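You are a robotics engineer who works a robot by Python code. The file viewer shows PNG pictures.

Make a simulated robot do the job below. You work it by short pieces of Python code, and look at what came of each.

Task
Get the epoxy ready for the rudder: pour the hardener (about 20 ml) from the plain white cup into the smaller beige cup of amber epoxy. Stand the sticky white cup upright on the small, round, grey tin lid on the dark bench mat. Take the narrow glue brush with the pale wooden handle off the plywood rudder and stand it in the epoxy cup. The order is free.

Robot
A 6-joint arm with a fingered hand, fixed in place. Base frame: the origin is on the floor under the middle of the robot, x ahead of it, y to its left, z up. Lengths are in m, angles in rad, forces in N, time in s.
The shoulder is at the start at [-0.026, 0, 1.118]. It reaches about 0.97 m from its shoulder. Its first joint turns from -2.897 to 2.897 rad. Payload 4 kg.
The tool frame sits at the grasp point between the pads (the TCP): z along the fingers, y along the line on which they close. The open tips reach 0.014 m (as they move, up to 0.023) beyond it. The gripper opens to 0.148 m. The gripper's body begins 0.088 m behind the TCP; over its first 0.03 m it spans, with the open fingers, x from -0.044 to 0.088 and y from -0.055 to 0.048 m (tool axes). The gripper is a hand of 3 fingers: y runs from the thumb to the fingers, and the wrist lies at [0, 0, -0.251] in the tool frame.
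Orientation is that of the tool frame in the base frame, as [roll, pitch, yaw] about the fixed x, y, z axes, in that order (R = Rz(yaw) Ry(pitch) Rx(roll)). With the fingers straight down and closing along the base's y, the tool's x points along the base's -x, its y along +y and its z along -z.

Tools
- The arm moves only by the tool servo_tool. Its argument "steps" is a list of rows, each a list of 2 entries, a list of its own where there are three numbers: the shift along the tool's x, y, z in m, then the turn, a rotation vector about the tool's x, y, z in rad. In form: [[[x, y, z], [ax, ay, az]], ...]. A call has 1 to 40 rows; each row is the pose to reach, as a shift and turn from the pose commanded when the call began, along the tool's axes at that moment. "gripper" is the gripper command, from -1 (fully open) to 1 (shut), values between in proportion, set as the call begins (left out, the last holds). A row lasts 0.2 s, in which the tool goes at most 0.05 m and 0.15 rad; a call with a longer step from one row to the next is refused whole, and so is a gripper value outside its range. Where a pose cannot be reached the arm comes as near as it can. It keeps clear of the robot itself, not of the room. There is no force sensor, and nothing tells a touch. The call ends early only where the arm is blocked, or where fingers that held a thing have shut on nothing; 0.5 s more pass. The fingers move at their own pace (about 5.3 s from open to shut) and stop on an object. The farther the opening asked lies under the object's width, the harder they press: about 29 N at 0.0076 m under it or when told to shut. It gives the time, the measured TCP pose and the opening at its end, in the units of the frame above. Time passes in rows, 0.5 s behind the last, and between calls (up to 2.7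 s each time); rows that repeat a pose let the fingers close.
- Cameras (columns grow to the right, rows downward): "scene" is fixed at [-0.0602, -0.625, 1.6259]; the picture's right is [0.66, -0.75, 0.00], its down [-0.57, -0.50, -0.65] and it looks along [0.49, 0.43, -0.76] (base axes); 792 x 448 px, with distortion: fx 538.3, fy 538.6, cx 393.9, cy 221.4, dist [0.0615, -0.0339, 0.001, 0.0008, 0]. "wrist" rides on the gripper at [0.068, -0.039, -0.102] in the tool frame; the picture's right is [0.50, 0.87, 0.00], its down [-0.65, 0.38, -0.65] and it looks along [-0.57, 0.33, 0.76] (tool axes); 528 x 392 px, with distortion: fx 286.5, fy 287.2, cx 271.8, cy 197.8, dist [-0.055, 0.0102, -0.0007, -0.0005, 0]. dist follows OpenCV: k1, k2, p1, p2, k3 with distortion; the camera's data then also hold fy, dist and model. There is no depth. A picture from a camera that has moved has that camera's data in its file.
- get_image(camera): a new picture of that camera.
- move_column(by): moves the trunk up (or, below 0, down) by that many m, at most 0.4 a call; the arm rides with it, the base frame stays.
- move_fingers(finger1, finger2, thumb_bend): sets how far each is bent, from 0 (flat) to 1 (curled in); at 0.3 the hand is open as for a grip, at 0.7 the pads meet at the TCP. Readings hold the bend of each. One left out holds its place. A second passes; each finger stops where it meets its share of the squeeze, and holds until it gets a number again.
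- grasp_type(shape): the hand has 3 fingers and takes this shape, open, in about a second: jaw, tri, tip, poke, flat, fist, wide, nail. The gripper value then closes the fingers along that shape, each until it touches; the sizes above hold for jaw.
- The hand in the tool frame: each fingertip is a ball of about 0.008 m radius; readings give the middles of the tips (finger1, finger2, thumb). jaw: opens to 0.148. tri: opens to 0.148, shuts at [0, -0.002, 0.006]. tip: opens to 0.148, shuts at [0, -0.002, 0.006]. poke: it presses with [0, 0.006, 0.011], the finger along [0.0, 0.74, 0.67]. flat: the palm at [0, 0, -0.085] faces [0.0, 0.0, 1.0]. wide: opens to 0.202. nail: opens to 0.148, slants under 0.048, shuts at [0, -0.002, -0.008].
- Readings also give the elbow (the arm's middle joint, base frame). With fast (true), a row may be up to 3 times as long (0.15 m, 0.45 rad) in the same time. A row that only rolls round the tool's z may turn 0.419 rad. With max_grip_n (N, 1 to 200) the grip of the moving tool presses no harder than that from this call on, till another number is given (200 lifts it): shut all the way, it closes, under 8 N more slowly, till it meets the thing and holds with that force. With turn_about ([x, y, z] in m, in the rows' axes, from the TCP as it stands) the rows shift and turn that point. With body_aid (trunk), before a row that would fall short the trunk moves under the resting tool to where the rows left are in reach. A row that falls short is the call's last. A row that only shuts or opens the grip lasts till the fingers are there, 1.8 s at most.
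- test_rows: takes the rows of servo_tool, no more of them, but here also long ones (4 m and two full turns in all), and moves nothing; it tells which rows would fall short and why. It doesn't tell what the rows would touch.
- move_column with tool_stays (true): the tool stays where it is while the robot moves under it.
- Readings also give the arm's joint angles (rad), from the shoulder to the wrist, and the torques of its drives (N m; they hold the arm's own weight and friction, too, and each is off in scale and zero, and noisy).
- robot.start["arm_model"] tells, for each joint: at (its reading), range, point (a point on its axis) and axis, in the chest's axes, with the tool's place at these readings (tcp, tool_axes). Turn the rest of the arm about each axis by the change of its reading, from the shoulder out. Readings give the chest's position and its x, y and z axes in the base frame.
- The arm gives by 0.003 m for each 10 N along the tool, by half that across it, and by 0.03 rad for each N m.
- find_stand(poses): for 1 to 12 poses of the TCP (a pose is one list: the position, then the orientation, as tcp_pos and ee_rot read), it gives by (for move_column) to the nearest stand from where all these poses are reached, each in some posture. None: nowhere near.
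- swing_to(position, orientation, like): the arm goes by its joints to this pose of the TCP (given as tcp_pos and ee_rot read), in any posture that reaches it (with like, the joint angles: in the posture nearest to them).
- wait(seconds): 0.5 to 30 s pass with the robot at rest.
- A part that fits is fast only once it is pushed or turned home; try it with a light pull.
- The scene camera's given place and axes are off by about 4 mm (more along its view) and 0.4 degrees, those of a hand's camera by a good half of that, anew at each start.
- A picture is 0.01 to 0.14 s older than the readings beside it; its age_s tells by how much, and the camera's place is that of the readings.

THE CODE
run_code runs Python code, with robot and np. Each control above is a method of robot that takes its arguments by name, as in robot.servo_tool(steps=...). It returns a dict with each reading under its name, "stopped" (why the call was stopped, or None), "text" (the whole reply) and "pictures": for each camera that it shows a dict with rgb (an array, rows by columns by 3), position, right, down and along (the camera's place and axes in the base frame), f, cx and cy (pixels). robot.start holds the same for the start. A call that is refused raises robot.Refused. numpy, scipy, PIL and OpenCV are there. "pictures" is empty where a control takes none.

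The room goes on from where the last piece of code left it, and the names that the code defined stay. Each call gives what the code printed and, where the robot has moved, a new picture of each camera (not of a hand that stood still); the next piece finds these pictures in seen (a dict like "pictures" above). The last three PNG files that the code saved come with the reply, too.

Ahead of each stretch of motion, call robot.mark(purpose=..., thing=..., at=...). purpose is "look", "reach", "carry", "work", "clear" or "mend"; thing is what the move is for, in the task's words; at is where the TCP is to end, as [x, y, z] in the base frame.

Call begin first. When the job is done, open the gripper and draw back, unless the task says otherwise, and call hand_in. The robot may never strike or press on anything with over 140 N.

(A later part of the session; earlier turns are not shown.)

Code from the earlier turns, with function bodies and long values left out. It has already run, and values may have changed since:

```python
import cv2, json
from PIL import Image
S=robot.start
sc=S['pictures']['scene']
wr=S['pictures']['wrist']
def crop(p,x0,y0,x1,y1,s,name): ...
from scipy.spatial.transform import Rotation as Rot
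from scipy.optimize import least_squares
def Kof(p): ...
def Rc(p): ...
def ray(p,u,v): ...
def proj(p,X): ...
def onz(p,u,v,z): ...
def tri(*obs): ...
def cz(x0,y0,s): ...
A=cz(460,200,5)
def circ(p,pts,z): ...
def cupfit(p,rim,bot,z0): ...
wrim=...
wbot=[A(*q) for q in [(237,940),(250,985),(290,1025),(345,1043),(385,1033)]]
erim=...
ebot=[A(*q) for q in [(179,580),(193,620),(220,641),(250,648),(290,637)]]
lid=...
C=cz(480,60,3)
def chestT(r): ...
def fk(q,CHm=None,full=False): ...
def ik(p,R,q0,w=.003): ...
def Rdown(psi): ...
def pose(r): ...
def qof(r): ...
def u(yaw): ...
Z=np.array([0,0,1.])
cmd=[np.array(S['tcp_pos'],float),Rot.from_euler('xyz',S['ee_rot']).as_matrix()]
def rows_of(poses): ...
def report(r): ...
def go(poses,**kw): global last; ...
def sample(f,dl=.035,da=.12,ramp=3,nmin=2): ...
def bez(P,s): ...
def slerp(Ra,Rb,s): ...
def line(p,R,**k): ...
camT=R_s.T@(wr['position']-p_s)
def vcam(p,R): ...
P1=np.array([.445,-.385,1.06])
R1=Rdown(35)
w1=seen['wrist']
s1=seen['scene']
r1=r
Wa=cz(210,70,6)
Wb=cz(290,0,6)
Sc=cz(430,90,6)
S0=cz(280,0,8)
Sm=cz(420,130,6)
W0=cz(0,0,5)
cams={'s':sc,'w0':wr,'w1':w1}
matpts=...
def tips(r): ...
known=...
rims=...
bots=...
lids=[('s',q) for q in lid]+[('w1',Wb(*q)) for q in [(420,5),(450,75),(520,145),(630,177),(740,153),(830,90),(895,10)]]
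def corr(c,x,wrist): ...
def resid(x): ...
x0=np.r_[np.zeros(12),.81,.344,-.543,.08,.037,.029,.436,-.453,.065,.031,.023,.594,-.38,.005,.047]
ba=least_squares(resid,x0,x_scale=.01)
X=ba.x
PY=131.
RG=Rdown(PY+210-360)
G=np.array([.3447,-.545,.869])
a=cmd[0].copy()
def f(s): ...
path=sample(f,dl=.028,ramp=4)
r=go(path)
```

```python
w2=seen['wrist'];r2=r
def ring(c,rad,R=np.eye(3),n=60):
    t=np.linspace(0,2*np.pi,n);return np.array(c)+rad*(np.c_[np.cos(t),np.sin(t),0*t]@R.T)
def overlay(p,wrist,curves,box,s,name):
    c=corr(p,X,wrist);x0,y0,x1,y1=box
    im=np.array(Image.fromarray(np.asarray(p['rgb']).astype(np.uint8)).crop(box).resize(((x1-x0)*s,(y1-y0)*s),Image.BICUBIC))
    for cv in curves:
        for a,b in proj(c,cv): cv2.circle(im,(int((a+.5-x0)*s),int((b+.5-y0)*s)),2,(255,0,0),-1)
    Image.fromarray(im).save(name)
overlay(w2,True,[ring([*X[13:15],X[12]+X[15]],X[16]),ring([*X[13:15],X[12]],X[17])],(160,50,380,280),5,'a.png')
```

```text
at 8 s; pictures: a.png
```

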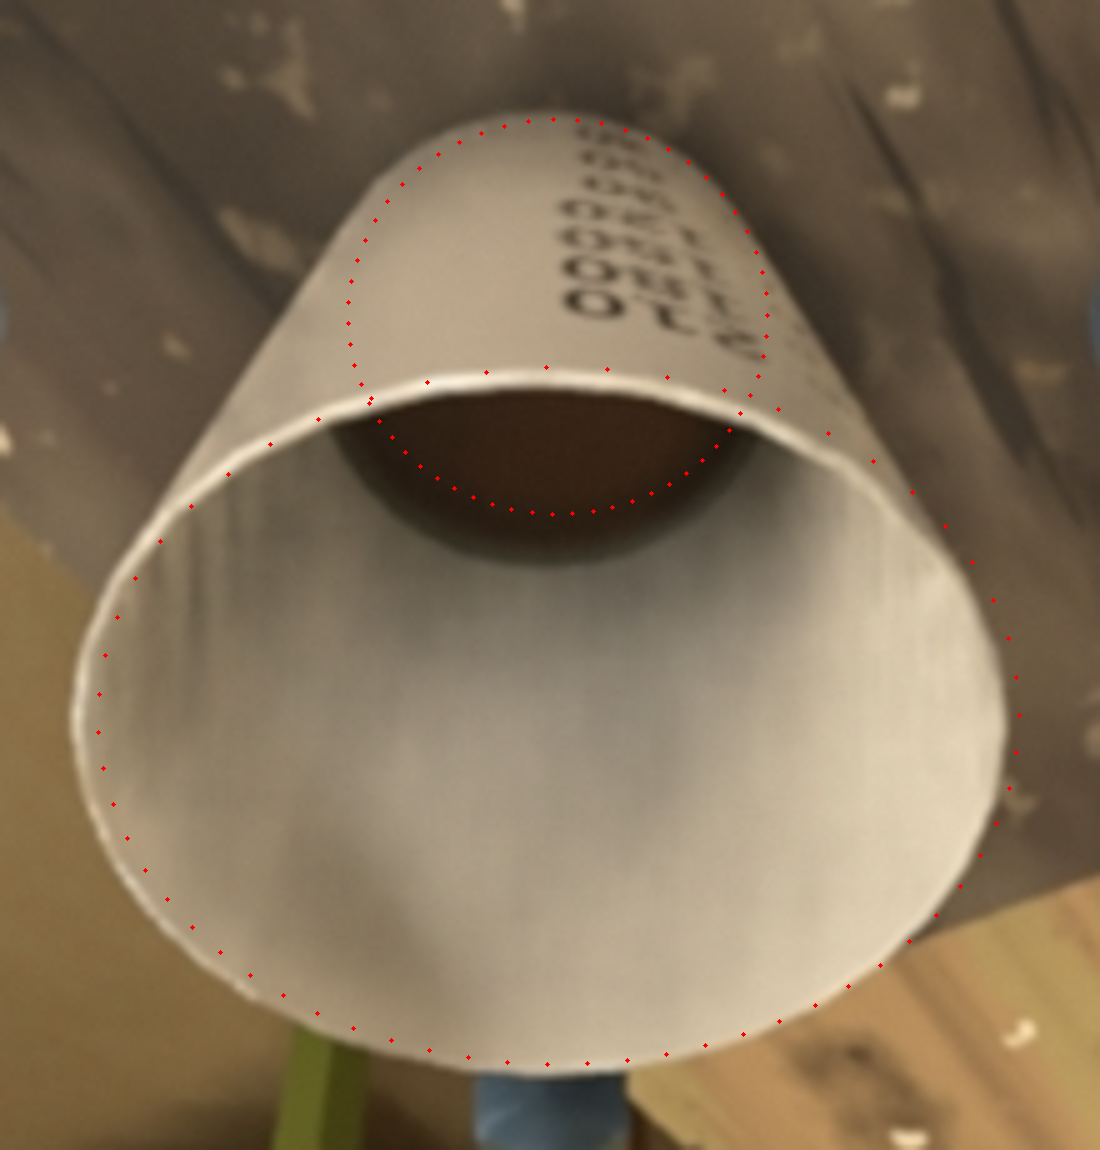

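```python
G2=cmd[0]+[-.002,.001,0]
r=go([(G2,RG)]*12,gripper=1,max_grip_n=8)
print(r['text'])
```

```text
t 11.1 stop None p [ 0.3428 -0.5451  0.8688] err [ 0.0001 -0.0011 -0.0002] rerr [ 0.0005 -0.0034  0.0006] w 0.0665 q [0.979, 0.976, 0.0, 1.075, 0.138, 1.014, 0.853] tips [[0.03, 0.0148, 0.0045], [-0.0296, 0.0158, 0.0044], [0.0, -0.0462, 0.0052]]
time_s: 11.1
tcp_pos: [0.3428, -0.5451, 0.8688]
ee_rot: [-3.14, -0.003, -0.331]
width: 0.0665
shape: jaw
bend: [0.56, 0.56, 0.48]
fingertips: [[0.03, 0.0148, 0.0045], [-0.0296, 0.0158, 0.0044], [0.0, -0.0462, 0.0052]]
joint angles: [0.979, 0.976, 0.0, 1.075, 0.138, 1.014, 0.853]
joint torques: [2.18, -28.74, -0.09, -6.75, 0.02, 0.09, 0.0]
elbow: [0.1813, -0.2749, 1.2671]
joints allow a turn about the tool's z of: [2.094, -3.84]
trunk travel left (down, up): [-0.268, 0.048]
chest position: [-0.0564, 0.0, 1.1227]
chest axes: [[0.9903, 0.0, -0.1389], [0.0, 1.0, 0.0], [0.1389, 0.0, 0.9903]]
at 11 s; pictures: scene, wrist
```

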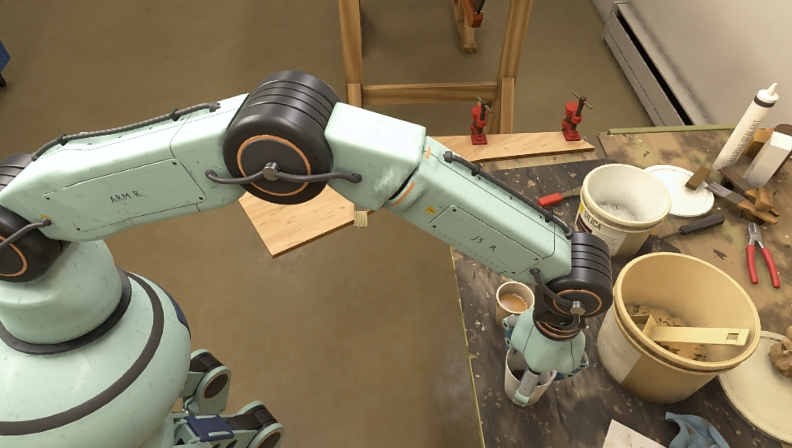

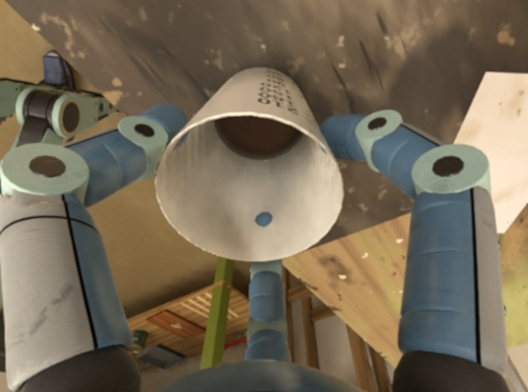

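```python
g=robot.get_image(camera='wrist');w3=g['pictures']['wrist'];print(g['text'])
r3=r
crop(w3,140,50,360,280,5,'a.png')
crop(seen['scene'],480,270,620,430,6,'b.png')
```

```text
taken
at 11 s; pictures: a.png, b.png
```

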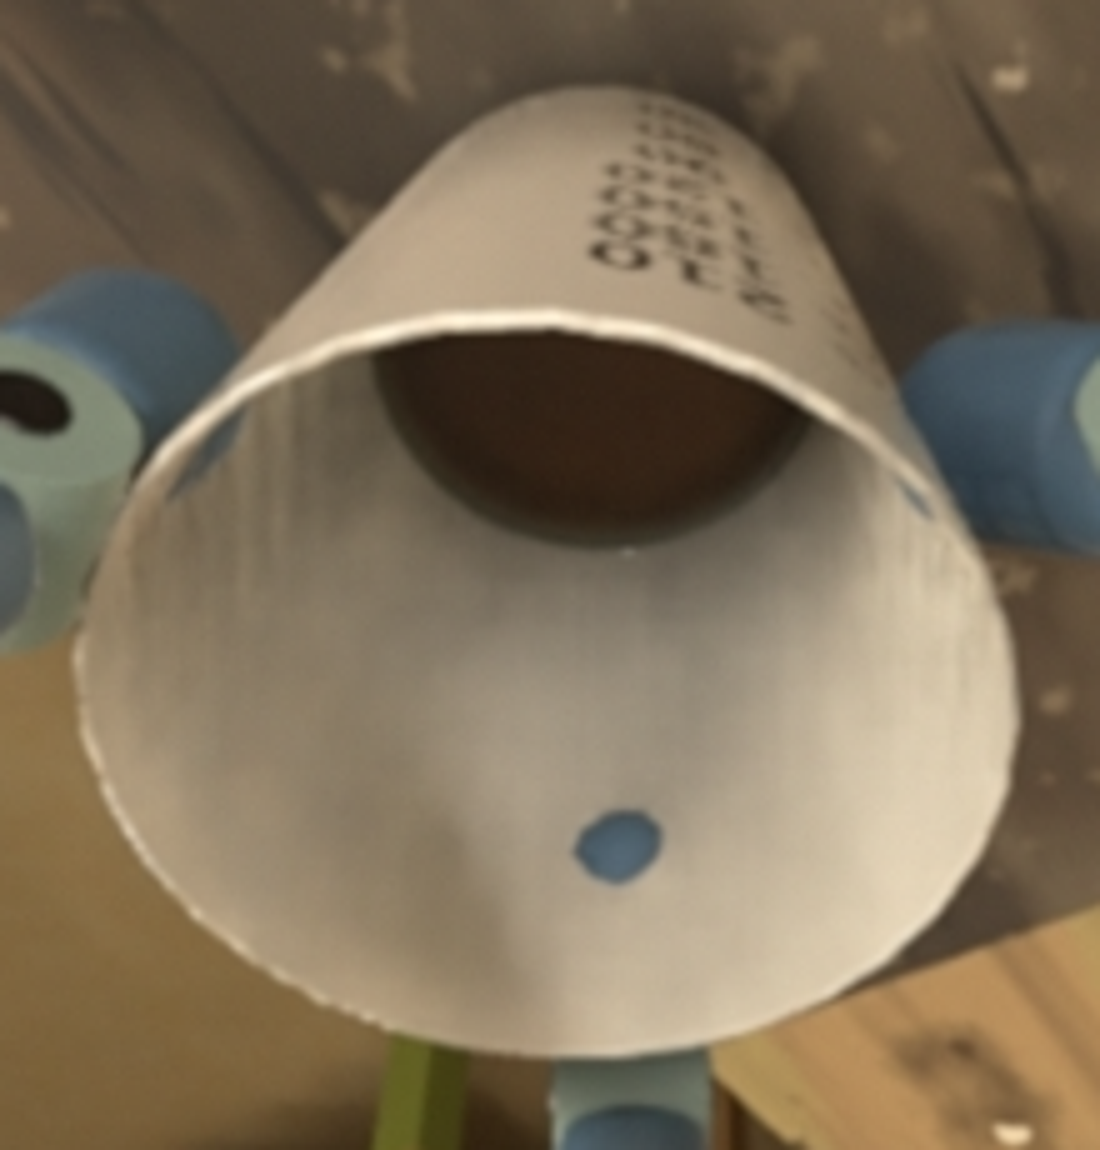

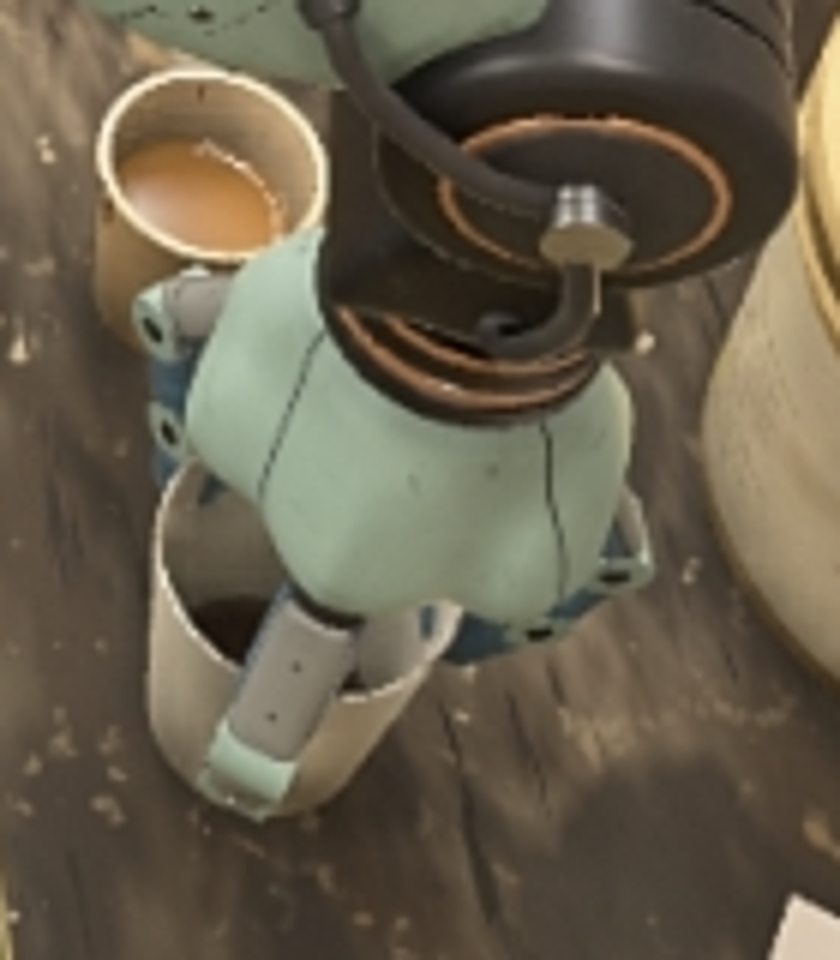

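```python
W2=cz(160,50,5);W3=cz(140,50,5)
cams['w2']=w2
rim2=[W2(*q) for q in [(540,370),(400,388),(280,430),(170,505),(100,610),(70,720),(95,830),(160,925),(270,1005),(400,1058),(550,1078),(720,1050),(860,985),(960,885),(1005,750),(985,610),(880,485),(700,395)]]
bot2=[W2(*q) for q in [(385,175),(450,130),(545,110),(640,130),(700,172)]]
rims['white']+=[('w2',q) for q in rim2];bots['white']+=[('w2',q) for q in bot2]
ba=least_squares(resid,X,x_scale=.01);X=ba.x
print(X[:6],X[6:12],'z',X[12],'white',X[13:18],'epoxy',X[18:23],'lid',X[23:],np.sqrt(np.mean(ba.fun**2)))
tc=corr(vcam(np.zeros(3),np.eye(3)),X,True)
print(camT,'w2 cam',w2['position'],vcam(*pose(r2))['position'],'w3 cam',w3['position'],vcam(*pose(r3))['position'])
def inhand(rim,bot):
    def onp(q,c,n):
        o,d=ray(tc,*q);return o+d*((c-o)@n)/(d@n)
    def f(x):
        n=np.array([x[3],x[4],1.]);n/=np.linalg.norm(n);c=x[:3];b=c+n*X[15]
        return np.r_[[np.linalg.norm(onp(q,c,n)-c)-X[16] for q in rim],[np.linalg.norm(onp(q,b,n)-b)-X[17] for q in bot]]
    r=least_squares(f,[0,0,-.018,0,0]);return r.x,np.abs(r.fun).max()
print(inhand(rim2,bot2))
ih=inhand([W3(*q) for q in [(550,308),(400,320),(270,372),(160,455),(95,580),(75,680),(110,810),(200,920),(330,1005),(470,1050),(610,1058),(780,1022),(910,945),(1000,810),(1018,700),(975,540),(880,435),(720,342)]],[W3(*q) for q in [(455,145),(520,102),(600,84),(690,100),(760,155)]])
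print(ih)
```

```text
[ 0.003  -0.002   0.0108  0.0067  0.0008  0.0014] [ 0.0003 -0.0003 -0.0016  0.0023 -0.0007 -0.0003] z 0.8022362676462301 white [ 0.3455 -0.5433  0.0852  0.0374  0.0272] epoxy [ 0.4357 -0.4536  0.0699  0.031   0.0209] lid [ 0.5933 -0.382   0.0082  0.0465] 0.4530193621328629
[ 0.0688 -0.0398 -0.1002] w2 cam [ 0.4226 -0.5294  0.9717] [ 0.4247 -0.53    0.9691] w3 cam [ 0.4201 -0.5299  0.971 ] [ 0.4205 -0.5299  0.9693]
(array([ 0.0006, -0.0017, -0.0167,  0.0038, -0.0032]), np.float64(0.0005165371301182747))
(array([ 0.0001, -0.0099, -0.0166,  0.0023,  0.0273]), np.float64(0.0009270187540647498))
at 11 s; pictures: none, as the robot has not moved
```

```python
for w,rr,c in ((wr,S,pose(S)),(w1,r1,(P1,R1)),(w2,r2,(G,RG)),(w3,r3,(G2,RG))):
    p,R=pose(rr);print(R.T@(w['position']-p),c[1].T@(w['position']-c[0]),(Rc(w)@R).ravel())
camT=np.array([.0681,-.0393,-.102])
Ms=np.mean([Rc(w)@pose(rr)[1] for w,rr in ((wr,S),(w1,r1),(w2,r2),(w3,r3))],0);print(Ms)
el=np.arctan2(-Ms[1,2],Ms[2,2]);print(np.degrees(el))
camR=np.array([[.5,.866025,0],[-.866025*np.cos(el),.5*np.cos(el),-np.sin(el)],[-.866025*np.sin(el),.5*np.sin(el),np.cos(el)]])
def tcp_from_cam(w):
    R=Rc(w).T@camR;return w['position']-R@camT,R
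for w in (wr,w1,w2,w3):
    p,R=tcp_from_cam(w);print(p,Rot.from_matrix(R).as_euler('xyz'))
tc=corr(vcam(np.zeros(3),np.eye(3)),X,True)
rim3=[W3(*q) for q in [(550,308),(400,320),(270,372),(160,455),(95,580),(75,680),(110,810),(200,920),(330,1005),(470,1050),(610,1058),(780,1022),(910,945),(1000,810),(1018,700),(975,540),(880,435),(720,342)]];bot3=[W3(*q) for q in [(455,145),(520,102),(600,84),(690,100),(760,155)]]
ih=inhand(rim3,bot3);print(ih)
```

```text
[ 0.0688 -0.0398 -0.1002] [ 0.0688 -0.0398 -0.1002] [ 0.4997  0.8661 -0.001  -0.6561  0.3778 -0.6532 -0.5655  0.3271  0.7572]
[ 0.0679 -0.0387 -0.1001] [ 0.0668 -0.0381 -0.0996] [ 0.5004  0.8657 -0.0008 -0.6554  0.3782 -0.6538 -0.5658  0.3278  0.7566]
[ 0.0666 -0.0397 -0.1028] [ 0.0686 -0.0401 -0.1027] [ 0.5013  0.8653 -0.0013 -0.6546  0.3782 -0.6545 -0.5659  0.3289  0.7561]
[ 0.0685 -0.0397 -0.1019] [ 0.0686 -0.0385 -0.102 ] [ 0.5001  0.8659 -0.002  -0.6552  0.3769 -0.6547 -0.5661  0.3287  0.7559]
[[ 0.5004  0.8657 -0.0013]
 [-0.6553  0.3778 -0.654 ]
 [-0.5658  0.3281  0.7564]]
40.84762306941121
[ 0.4973 -0.0399  1.1245] [ 3.1407 -0.0014 -3.1413]
[ 0.4446 -0.386   1.0571] [-3.1386 -0.0056  0.6055]
[ 0.3457 -0.5445  0.8695] [-3.1414 -0.0031 -0.3315]
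[ 0.3432 -0.5451  0.8688] [ 3.141  -0.0033 -0.3308]
(array([-0.0007, -0.0094, -0.0185,  0.0009,  0.0269]), np.float64(0.0009270331492358952))
at 11 s; pictures: none, as the robot has not moved
```

```python
cupC=np.array([-.0005,-.0095,-.018]);cupN=np.array([.001,.027,1.]);cupN/=np.linalg.norm(cupN)
dT=np.array([-.866,-.5,0]);lipT=cupC+dT*X[16]
ZM=X[12];E=np.array([X[18],X[19],ZM+X[20]])
def Rt(t): return Rot.from_rotvec(np.cross(Z,u(PY))*np.radians(t)).as_matrix()@RG
def pourpose(t):
    h=np.interp(t,[50,68,85,100,115],[.036,.021,.016,.017,.020]);b=np.interp(t,[50,68,90,115],[.014,.010,.008,.004])
    R=Rt(t);return E+Z*h-u(PY)*b-R@lipT,R
cupP=np.vstack([ring(cupC+cupN*X[15]*k,X[16]+(X[17]-X[16])*k,n=48) for k in np.linspace(0,1,18)])
def fing(tip):
    tip=np.array(tip);e=np.r_[tip[:2],0];rr=np.linalg.norm(e);e/=rr
    pts=[tip,e*(rr+.008)-Z*.014,e*(rr+.025)-Z*.042,e*.04-Z*.088]
    return np.vstack([np.linspace(a,b,6) for a,b in zip(pts,pts[1:])])
finP=np.vstack([fing(t) for t in r3['fingertips']]);bodyP=np.vstack([ring([0,0,z],.052) for z in np.linspace(-.085,-.14,5)])
from scipy.spatial import cKDTree
ET=cKDTree(np.vstack([ring([E[0],E[1],ZM+X[20]*k],X[22]+(X[21]-X[22])*k) for k in np.linspace(0,1,15)]))
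TT=cKDTree(np.vstack([ring([.525,-.659,ZM+.16*k],.08+.018*k,n=150) for k in np.linspace(0,1,25)]))
def clear(p,R): return [round(T.query(P@R.T+p)[0].min()-m,3) for T in (ET,TT) for P,m in ((cupP,0),(finP,.012),(bodyP,0))]
a=cmd[0].copy();pe,Re=pourpose(55)
def f(s):
    k=np.clip((s-.2)/.8,0,1)**1.8
    return bez([a,a+Z*.09,[.37,-.53,.99],pe+[0,-.005,.03],pe],s),Rt(55*k)
path=sample(f,dl=.02,da=.08,ramp=4)
q=qof(r3)
for p,R in path+[pourpose(t) for t in range(60,116,5)]:
    q,e=ik(p,R,q,w=.02);print(p,round(np.degrees(np.arccos(-R[2,2]))),q.round(2),round(e,4),np.array(clear(p,R)))
print(robot.test_rows(steps=rows_of(path+[pourpose(t) for t in range(60,116,5)]))['text'])
```

```text
[ 0.3427 -0.544   0.874 ] 0 [0.98 0.97 1.07 0.14 1.02 0.86] 0.0 [0.055 0.044 0.099 0.09  0.054 0.066]
[ 0.343  -0.5438  0.884 ] 0 [0.98 0.95 1.07 0.13 1.04 0.86] 0.0 [0.057 0.047 0.107 0.089 0.053 0.066]
[ 0.3442 -0.5433  0.8989] 0 [0.98 0.93 1.07 0.13 1.07 0.86] 0.0 [0.057 0.05  0.121 0.087 0.05  0.068]
[ 0.3476 -0.5418  0.9185] 0 [0.98 0.91 1.06 0.13 1.1  0.87] 0.0 [0.057 0.056 0.138 0.083 0.046 0.075]
[ 0.3546 -0.539   0.9369] 0 [0.97 0.89 1.04 0.13 1.13 0.88] 0.0 [0.052 0.064 0.154 0.077 0.044 0.084]
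[ 0.3665 -0.5344  0.9521] 3 [0.96 0.84 1.08 0.13 1.09 0.89] 0.0001 [0.044 0.069 0.166 0.071 0.046 0.095]
[ 0.3826 -0.5285  0.961 ] 7 [0.94 0.79 1.16 0.14 0.99 0.91] 0.0002 [0.036 0.071 0.171 0.064 0.046 0.104]
[ 0.3974 -0.5233  0.9637] 12 [0.91 0.75 1.24 0.16 0.87 0.92] 0.0002 [0.03  0.07  0.168 0.057 0.042 0.11 ]
[ 0.4106 -0.5188  0.9632] 16 [0.89 0.71 1.32 0.17 0.74 0.92] 0.0002 [0.025 0.068 0.161 0.049 0.038 0.112]
[ 0.4222 -0.5148  0.961 ] 21 [0.87 0.68 1.4  0.18 0.61 0.92] 0.0002 [0.023 0.065 0.152 0.041 0.035 0.114]
[ 0.4324 -0.5112  0.9577] 25 [0.85 0.66 1.48 0.2  0.48 0.92] 0.0002 [0.023 0.059 0.142 0.034 0.034 0.115]
[ 0.4412 -0.5081  0.9537] 30 [0.83 0.65 1.55 0.23 0.34 0.9 ] 0.0002 [0.025 0.054 0.131 0.029 0.033 0.115]
[ 0.4486 -0.5054  0.9494] 34 [0.82 0.64 1.61 0.3  0.2  0.85] 0.0004 [0.026 0.048 0.119 0.025 0.033 0.115]
[ 0.4546 -0.5031  0.9448] 39 [0.8  0.64 1.67 0.55 0.07 0.6 ] 0.0045 [0.027 0.043 0.107 0.023 0.035 0.115]
[ 0.4591 -0.5012  0.9401] 44 [ 0.78  0.64  1.73 -0.11 -0.09  1.28] 0.0085 [0.026 0.039 0.095 0.02  0.036 0.116]
[ 0.4621 -0.4997  0.9354] 48 [ 0.78  0.66  1.78 -0.02 -0.23  1.19] 0.0005 [0.024 0.035 0.083 0.019 0.039 0.118]
[ 0.4634 -0.4988  0.9319] 52 [ 0.77  0.67  1.81  0.03 -0.34  1.15] 0.0002 [0.023 0.032 0.074 0.018 0.04  0.119]
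[ 0.4638 -0.4983  0.9297] 54 [ 0.77  0.68  1.83  0.05 -0.41  1.14] 0.0001 [0.021 0.03  0.068 0.017 0.042 0.121]
[ 0.4638 -0.4981  0.9285] 55 [ 0.76  0.69  1.84  0.06 -0.44  1.13] 0.0 [0.02  0.029 0.065 0.017 0.043 0.122]
[ 0.4616 -0.4955  0.9277] 60 [ 0.76  0.71  1.89  0.07 -0.6   1.12] 0.0001 [0.019 0.027 0.057 0.017 0.047 0.129]
[ 0.4592 -0.4928  0.9266] 65 [ 0.75  0.74  1.93  0.09 -0.75  1.12] 0.0001 [0.017 0.025 0.049 0.019 0.053 0.137]
[ 0.4568 -0.49    0.9264] 70 [ 0.74  0.77  1.96  0.1  -0.9   1.11] 0.0001 [0.016 0.023 0.043 0.021 0.059 0.145]
[ 0.4545 -0.4873  0.9276] 75 [ 0.74  0.81  1.97  0.11 -1.05  1.11] 0.0001 [0.016 0.023 0.038 0.023 0.064 0.153]
[ 0.452  -0.4845  0.9284] 80 [ 0.73  0.86  1.98  0.12 -1.18  1.12] 0.0001 [0.017 0.022 0.034 0.025 0.07  0.161]
[ 0.4494 -0.4815  0.929 ] 85 [ 0.72  0.9   1.98  0.13 -1.32  1.12] 0.0001 [0.017 0.02  0.031 0.028 0.077 0.168]
[ 0.4467 -0.4785  0.9311] 90 [ 0.72  0.95  1.97  0.14 -1.44  1.12] 0.0001 [0.019 0.02  0.029 0.032 0.081 0.175]
[ 0.4437 -0.475   0.9328] 95 [ 0.71  1.    1.95  0.16 -1.56  1.12] 0.0001 [0.022 0.019 0.028 0.035 0.084 0.182]
[ 0.4407 -0.4715  0.9342] 100 [ 0.71  1.06  1.92  0.17 -1.67  1.13] 0.0001 [0.024 0.018 0.027 0.039 0.086 0.185]
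[ 0.4375 -0.4679  0.9359] 105 [ 0.7   1.11  1.88  0.18 -1.77  1.13] 0.0001 [0.026 0.018 0.027 0.043 0.089 0.185]
[ 0.4344 -0.4642  0.9373] 110 [ 0.7   1.16  1.84  0.19 -1.87  1.13] 0.0001 [0.027 0.018 0.026 0.047 0.093 0.185]
[ 0.4312 -0.4606  0.9384] 115 [ 0.7   1.21  1.79  0.2  -1.96  1.14] 0.0001 [0.027 0.018 0.024 0.052 0.096 0.183]
would fall short: row 15, 16, 17, 18, 19, 20, 21, 22, 23, 24, 25, 26, 27, 28, 29, 30, 31 (row 15: the arm can't take that pose from this posture; short by 0.006 m and 0.07 rad; another posture of the arm reaches the last pose; with body_aid the robot looks for a place from which the rows are in reach)
fingertips at the last pose, as now bent (base frame): [[0.426, -0.452, 0.97], [0.417, -0.489, 0.923], [0.471, -0.445, 0.919]]
at 11 s; pictures: scene, wrist
```

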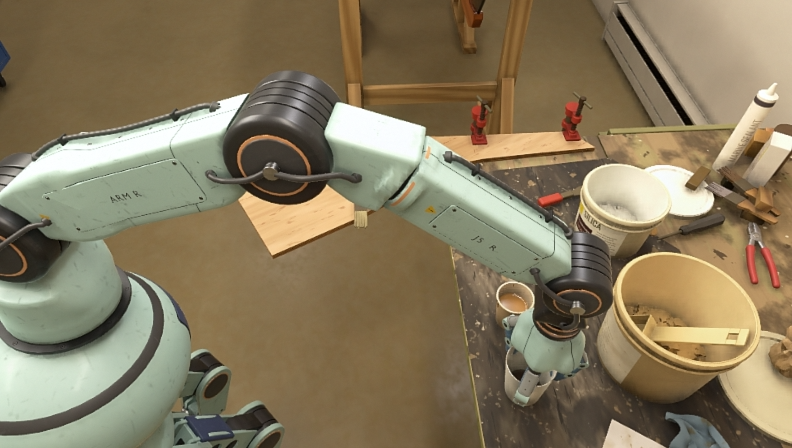

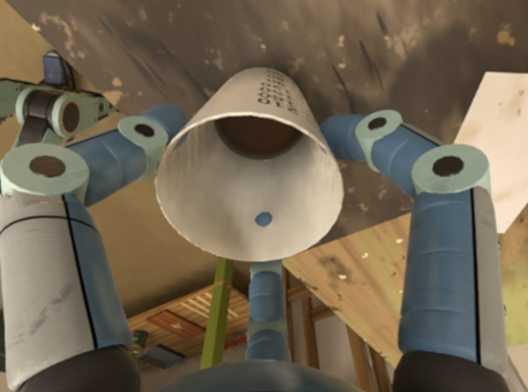

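```python
def ik5(p,R,q0,j5):
    def f(v):
        q=np.r_[v[:3],j5,v[3:]];a,b=fk(q);return np.r_[(a-p)*20,Rot.from_matrix(b@R.T).as_rotvec()]
    r=least_squares(f,np.r_[q0[:3],q0[4:]]);return np.r_[r.x[:3],j5,r.x[3:]],np.linalg.norm(r.fun)
print(fk(qof(r3))[0],Rot.from_matrix(fk(qof(r3))[1]@pose(r3)[1].T).as_rotvec())
full=path+[pourpose(t) for t in range(60,116,5)]
q=qof(r3);jp=[]
for p,R in full:
    q,e=ik5(p,R,q,.135);jp.append(fk(q))
print(robot.test_rows(steps=rows_of(jp))['text'])
for dy in (-.03,-.02,-.01,-.005,.005,.01,.02,.03):
    pp=[(p,Rot.from_rotvec(Z*dy).as_matrix()@R) for p,R in jp]
    print(dy,robot.test_rows(steps=rows_of(pp))['text'][:230])
```

```text
[ 0.3435 -0.5443  0.8689] [-0.0019  0.0007  0.0017]
every row is in reach
fingertips at the last pose, as now bent (base frame): [[0.426, -0.452, 0.97], [0.418, -0.49, 0.923], [0.47, -0.444, 0.918]]
-0.03 would fall short: row 15, 16, 17, 18, 19, 20, 21, 22, 23, 24, 25, 26, 27, 28, 29, 30, 31 (row 15: the arm can't take that pose from this posture; short by 0.006 m and 0.07 rad; another posture of the arm reaches the last pose; wit
-0.02 would fall short: row 15, 16, 17, 18, 19, 20, 21, 22, 23, 24, 25, 26, 27, 28, 29, 30, 31 (row 15: the arm can't take that pose from this posture; short by 0.005 m and 0.052 rad; another posture of the arm reaches the last pose; wi
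-0.01 every row is in reach
fingertips at the last pose, as now bent (base frame): [[0.426, -0.452, 0.97], [0.418, -0.49, 0.923], [0.47, -0.444, 0.918]]
-0.005 every row is in reach
fingertips at the last pose, as now bent (base frame): [[0.426, -0.452, 0.97], [0.418, -0.49, 0.923], [0.47, -0.444, 0.918]]
0.005 every row is in reach
fingertips at the last pose, as now bent (base frame): [[0.426, -0.452, 0.97], [0.418, -0.49, 0.923], [0.47, -0.444, 0.918]]
0.01 would fall short: row 15 (row 15: the arm can't take that pose from this posture; short by 0.005 m and 0.052 rad; another posture of the arm reaches the last pose; with body_aid the robot looks for a place from which the rows are 
0.02 would fall short: row 15, 16, 17, 18, 19, 20, 21, 22, 23, 24, 25, 26, 27, 28, 29, 30, 31 (row 15: the arm can't take that pose from this posture; short by 0.005 m and 0.07 rad; another posture of the arm reaches the last pose; wit
0.03 would fall short: row 15, 16, 17, 18, 19, 20, 21, 22, 23, 24, 25, 26, 27, 28, 29, 30, 31 (row 15: the arm can't take that pose from this posture; short by 0.005 m and 0.07 rad; another posture of the arm reaches the last pose; wit
at 11 s; pictures: scene, wrist
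```

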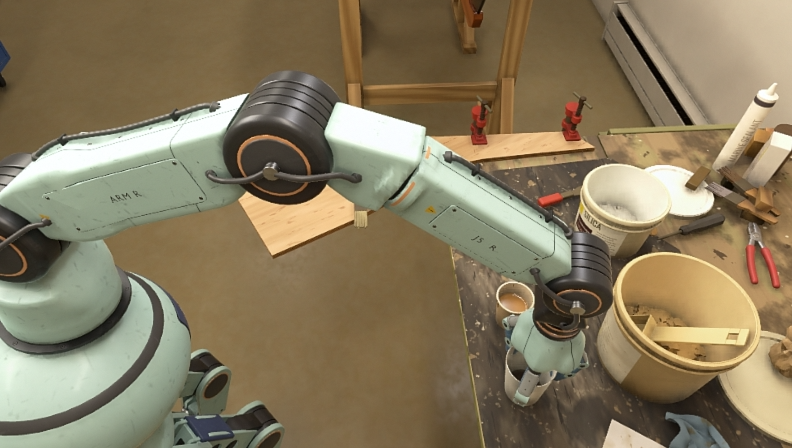

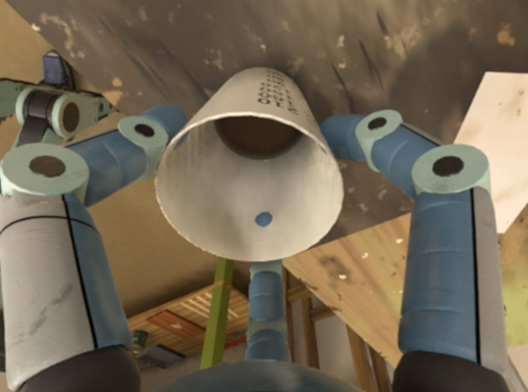

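```python
scc=corr(sc,X,False)
tb=cupfit(scc,[C(*q) for q in [(540,577),(440,610),(403,700),(450,810),(560,895),(690,930),(800,890),(842,810),(790,700),(670,610)]],[C(*q) for q in [(352,870),(380,940),(450,1000),(540,1030),(600,1022)]],ZM)[0];print(tb)
overlay(w1,True,[ring([tb[0],tb[1],ZM],tb[4]),ring([tb[0],tb[1],ZM+tb[2]],tb[3])],(220,60,500,330),4,'a.png')
TT=cKDTree(np.vstack([ring([tb[0],tb[1],ZM+tb[2]*k],tb[4]+(tb[3]+.002-tb[4])*k,n=150) for k in np.linspace(0,1,25)]))
def pourpose(t):
    h=np.interp(t,[50,68,85,100,115],[.046,.024,.016,.017,.020]);b=np.interp(t,[50,68,90,115],[.007,.008,.007,.004])
    R=Rt(t);return E+Z*h-u(PY)*b-R@lipT,R
a=cmd[0].copy();pe,Re=pourpose(55)
def f(s):
    k=np.clip((s-.2)/.8,0,1)**1.8
    return bez([a,a+Z*.09,[.365,-.52,1.0],pe+[-.008,.004,.03],pe],s),Rt(55*k)
path=sample(f,dl=.025,da=.11,ramp=4)
def steady(path,q,j5a,j5b):
    out=[];qs=[]
    for i,(p,R) in enumerate(path):
        q,e=ik5(p,R,q,j5a+(j5b-j5a)*(i+1)/len(path));out.append((p,fk(q)[1]));qs.append(q)
    return out,qs
jp,qs=steady(path,qof(r3),.138,.11)
for (p,R),q in zip(jp,qs):print(p,round(np.degrees(np.arccos(-R[2,2]))),q.round(2),np.array(clear(p,R)))
def nudged(jp,qs,dy): return [(p,Rot.from_rotvec(Z*dy*np.exp(-(q[4]/.6)**4)).as_matrix()@R) for (p,R),q in zip(jp,qs)]
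for dy in np.arange(-.03,.031,.005):
    print(round(dy,3),robot.test_rows(steps=rows_of(nudged(jp,qs,dy)))['text'][:40].split('\n')[0])
```

```text
[ 0.5288 -0.6562  0.1499  0.0945  0.0785]
[ 0.3427 -0.544   0.8748] 0 [0.98 0.97 1.08 0.14 1.03 0.86] [0.056 0.044 0.099 0.093 0.057 0.069]
[ 0.3431 -0.5436  0.8865] 0 [0.98 0.95 1.07 0.13 1.04 0.86] [0.057 0.047 0.11  0.091 0.055 0.071]
[ 0.3444 -0.5425  0.9039] 0 [0.98 0.92 1.07 0.13 1.07 0.86] [0.057 0.051 0.125 0.089 0.052 0.078]
[ 0.3486 -0.5392  0.9266] 0 [0.98 0.89 1.06 0.13 1.11 0.87] [0.055 0.06  0.145 0.084 0.052 0.089]
[ 0.3571 -0.5336  0.9475] 1 [0.97 0.85 1.08 0.13 1.11 0.89] [0.048 0.069 0.163 0.082 0.057 0.104]
[ 0.3719 -0.5252  0.9633] 5 [0.94 0.79 1.16 0.13 1.03 0.91] [0.04  0.075 0.174 0.077 0.062 0.118]
[ 0.39   -0.5164  0.9701] 11 [0.91 0.72 1.27 0.13 0.88 0.94] [0.034 0.076 0.175 0.068 0.058 0.129]
[ 0.4058 -0.5095  0.9704] 17 [0.88 0.67 1.38 0.12 0.72 0.97] [0.028 0.074 0.168 0.058 0.054 0.134]
[ 0.4197 -0.5041  0.9675] 23 [0.85 0.63 1.48 0.12 0.55 0.99] [0.024 0.071 0.157 0.048 0.051 0.136]
[ 0.4317 -0.4999  0.963 ] 28 [0.83 0.61 1.57 0.12 0.37 1.01] [0.021 0.064 0.143 0.041 0.049 0.137]
[ 0.4416 -0.4969  0.9575] 34 [0.8  0.6  1.65 0.12 0.2  1.03] [0.023 0.055 0.129 0.034 0.048 0.137]
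[ 0.4495 -0.4948  0.9516] 40 [0.79 0.6  1.73 0.12 0.02 1.05] [0.026 0.048 0.113 0.029 0.047 0.137]
[ 0.4554 -0.4938  0.9455] 46 [ 0.77  0.62  1.79  0.12 -0.17  1.07] [0.027 0.042 0.098 0.025 0.047 0.136]
[ 0.4584 -0.4936  0.941 ] 51 [ 0.76  0.64  1.83  0.11 -0.3   1.08] [0.026 0.038 0.086 0.022 0.047 0.136]
[ 0.4597 -0.4937  0.938 ] 54 [ 0.76  0.65  1.85  0.11 -0.4   1.08] [0.025 0.035 0.078 0.02  0.048 0.136]
[ 0.4601 -0.4939  0.9366] 55 [ 0.76  0.66  1.87  0.11 -0.44  1.09] [0.025 0.034 0.074 0.019 0.048 0.137]
-0.03 would fall short: row 13, 14, 15, 16 (ro
-0.025 would fall short: row 13, 14, 15, 16 (ro
-0.02 would fall short: row 13, 14, 15, 16 (ro
-0.015 would fall short: row 13 (row 13: the ar
-0.01 every row is in reach
-0.005 every row is in reach
0.0 every row is in reach
0.005 every row is in reach
0.01 every row is in reach
0.015 would fall short: row 13, 14, 15, 16 (ro
0.02 would fall short: row 13, 14, 15, 16 (ro
0.025 would fall short: row 13, 14, 15, 16 (ro
0.03 would fall short: row 13, 14, 15, 16 (ro
at 11 s; pictures: scene, wrist, a.png
```

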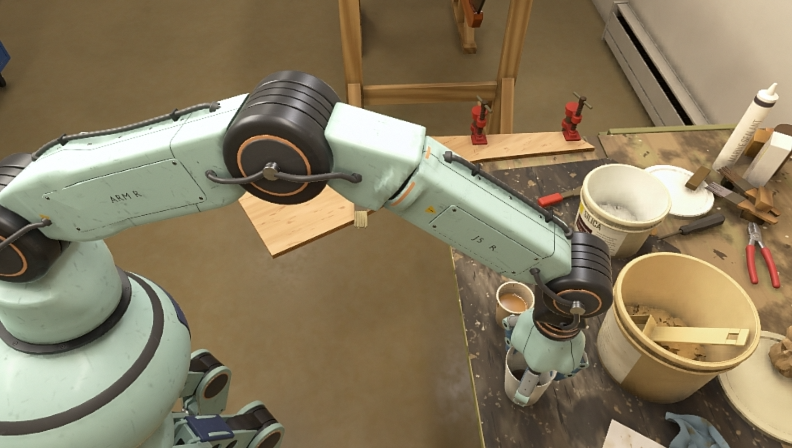

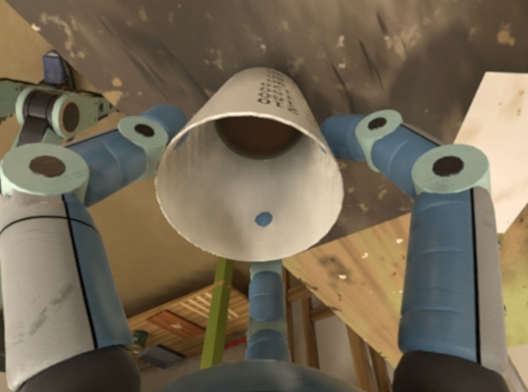

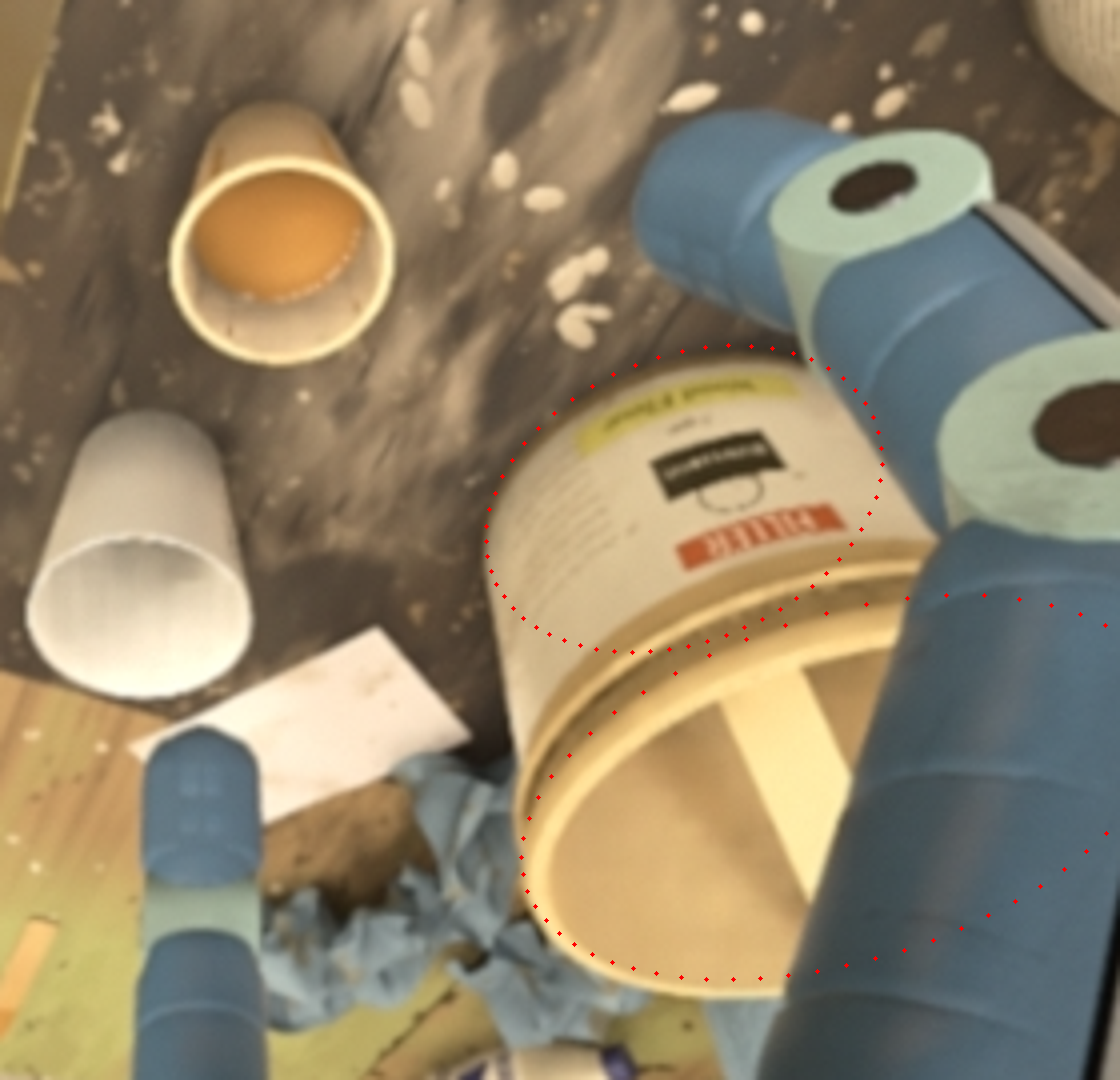

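```python
robot.mark(purpose='carry',thing='white cup of hardener',at=jp[-1][0].tolist())
r=go(jp);r4=r
```

```text
t 14.6 stop None p [ 0.4583 -0.4945  0.937 ] err [-0.0018 -0.0006  0.0004] rerr [ 0.0014 -0.0018 -0.0035] w 0.0653 q [0.757, 0.66, 0.0, 1.868, 0.106, -0.442, 1.091] tips [[0.0314, 0.0144, 0.0059], [-0.0311, 0.0157, 0.0063], [0.0, -0.0462, 0.0052]]
at 15 s; pictures: scene, wrist
```

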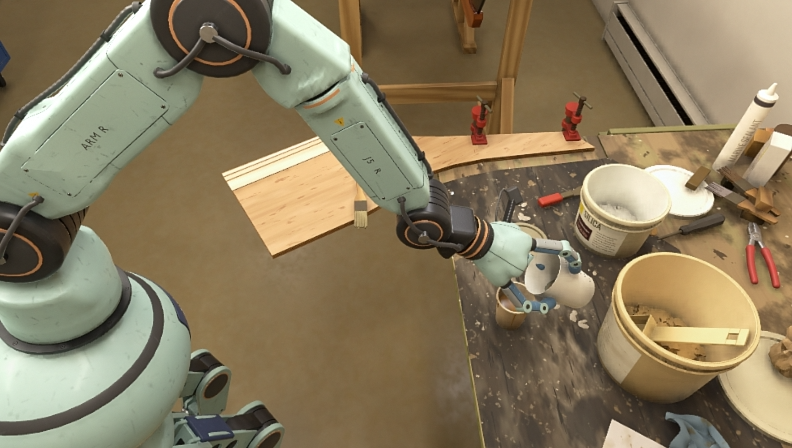

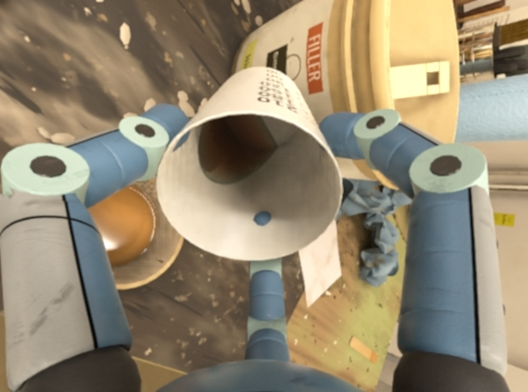

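```python
def cupcurves(p,R): return [ring(cupC,X[16])@R.T+p,ring(cupC+cupN*X[15],X[17])@R.T+p]
p,R=tcp_from_cam(seen['wrist']);L=p+R@lipT;print(L,E)
cv=cupcurves(p,R)+[ring(E,X[21]),np.linspace(L,L-Z*.065,12)]
overlay(seen['wrist'],True,cv,(40,50,360,310),4,'a.png')
overlay(seen['scene'],False,cv,(480,225,620,340),8,'b.png')
```

```text
[ 0.4408 -0.4602  0.9098] [ 0.4357 -0.4536  0.8722]
at 15 s; pictures: a.png, b.png
```

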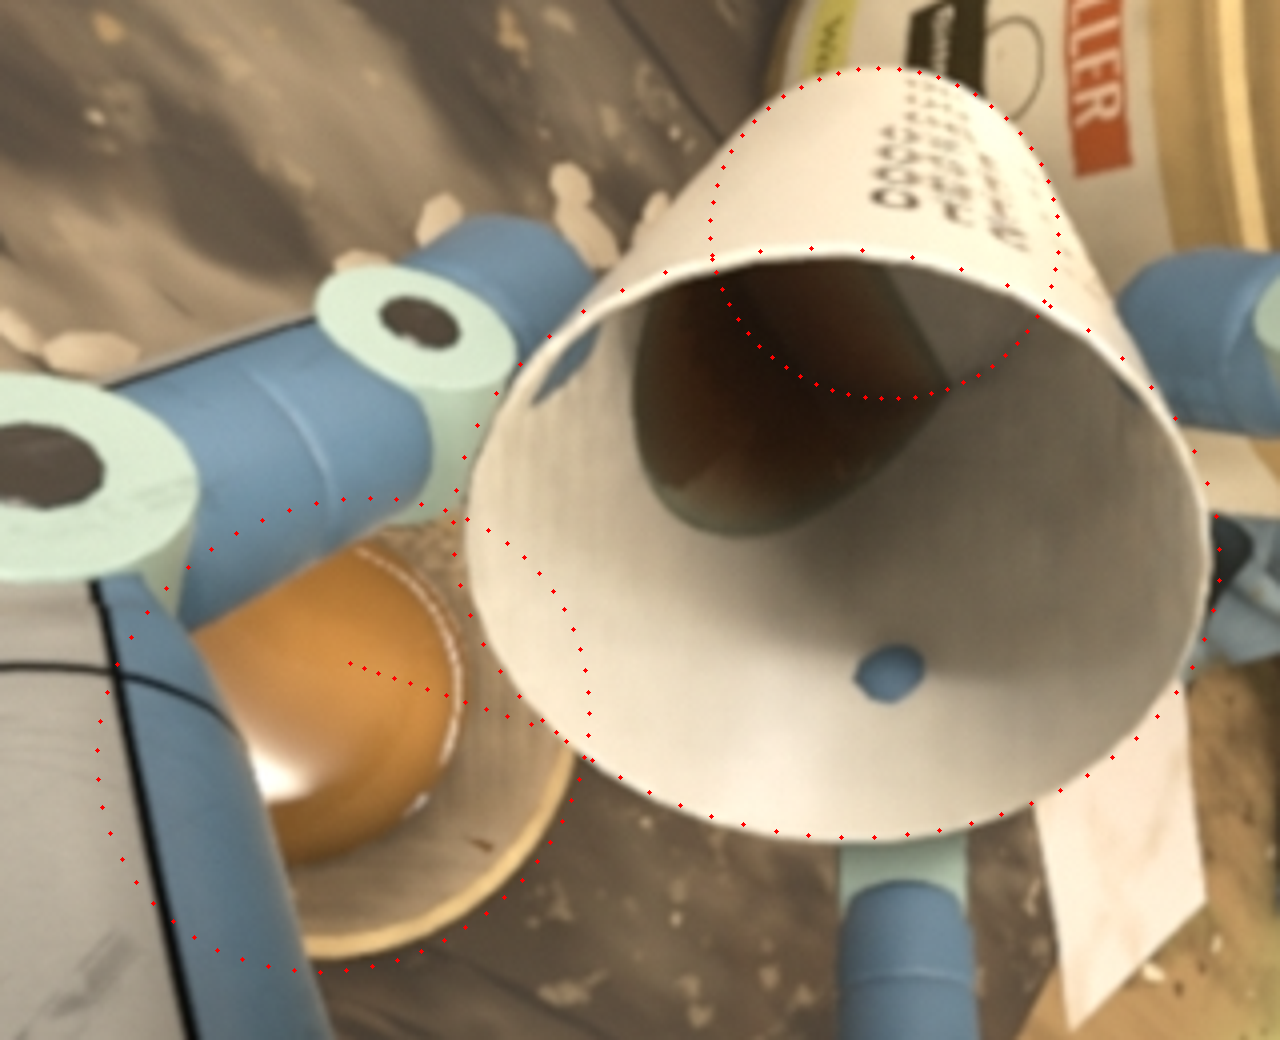

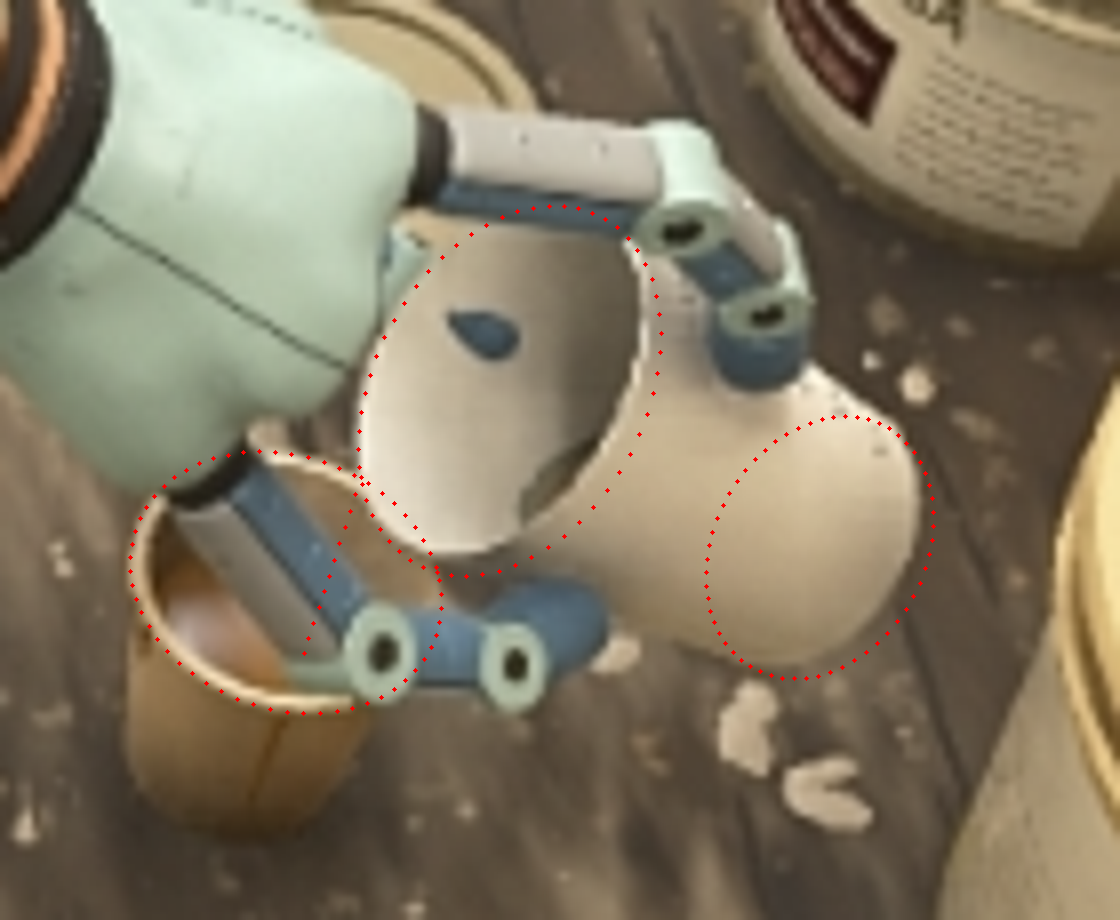

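```python
E0=E.copy();E=E0+[.001,.001,0]
ts=[57,60,63,66,68.5,71,73,75,77,79,81,83,85,87,89.5,92,95,98,101,104,107,109,110]
path=[pourpose(t) for t in ts]
print(robot.test_rows(steps=rows_of(path))['text'])
robot.mark(purpose='work',thing='pour the hardener into the beige epoxy cup',at=path[-1][0].tolist())
r=go(path)
r=robot.wait(seconds=2);report(r);r5=r
```

```text
every row is in reach
fingertips at the last pose, as now bent (base frame): [[0.432, -0.457, 0.971], [0.421, -0.491, 0.921], [0.474, -0.446, 0.917]]
t 19.6 stop None p [ 0.4348 -0.4626  0.9356] err [-0.0004  0.0005 -0.0017] rerr [ 0.004  -0.0017  0.0021] w 0.0653 q [0.698, 1.159, 0.0, 1.843, 0.19, -1.871, 1.136] tips [[0.0315, 0.0134, 0.0057], [-0.0314, 0.0148, 0.0057], [-0.0004, -0.0468, 0.006]]
t 22.0 stop None p [ 0.4348 -0.4627  0.9358] err [-0.0004  0.0004 -0.0015] rerr [ 0.0018 -0.0021  0.0005] w 0.0653 q [0.698, 1.157, 0.0, 1.843, 0.19, -1.871, 1.136] tips [[0.0315, 0.0134, 0.0057], [-0.0314, 0.0148, 0.0057], [-0.0004, -0.0468, 0.006]]
at 23 s; pictures: scene, wrist
```

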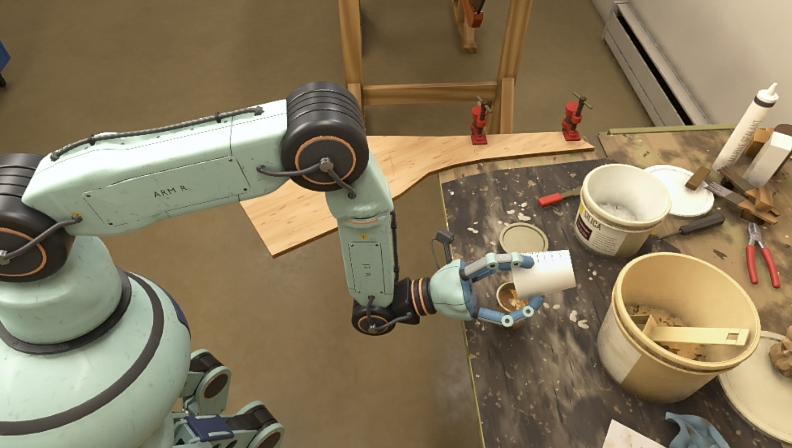

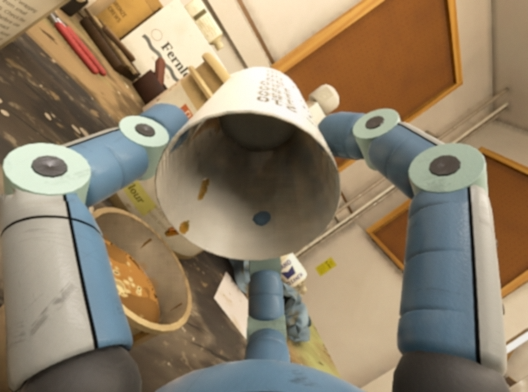

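```python
r=robot.wait(seconds=2);r5=r
w=robot.get_image(camera='wrist')['pictures']['wrist'];s=robot.get_image(camera='scene')['pictures']['scene']
crop(w,70,90,350,350,4,'a.png');crop(s,470,225,610,350,8,'b.png')
```

```text
at 30 s; pictures: scene, wrist, a.png, b.png
```

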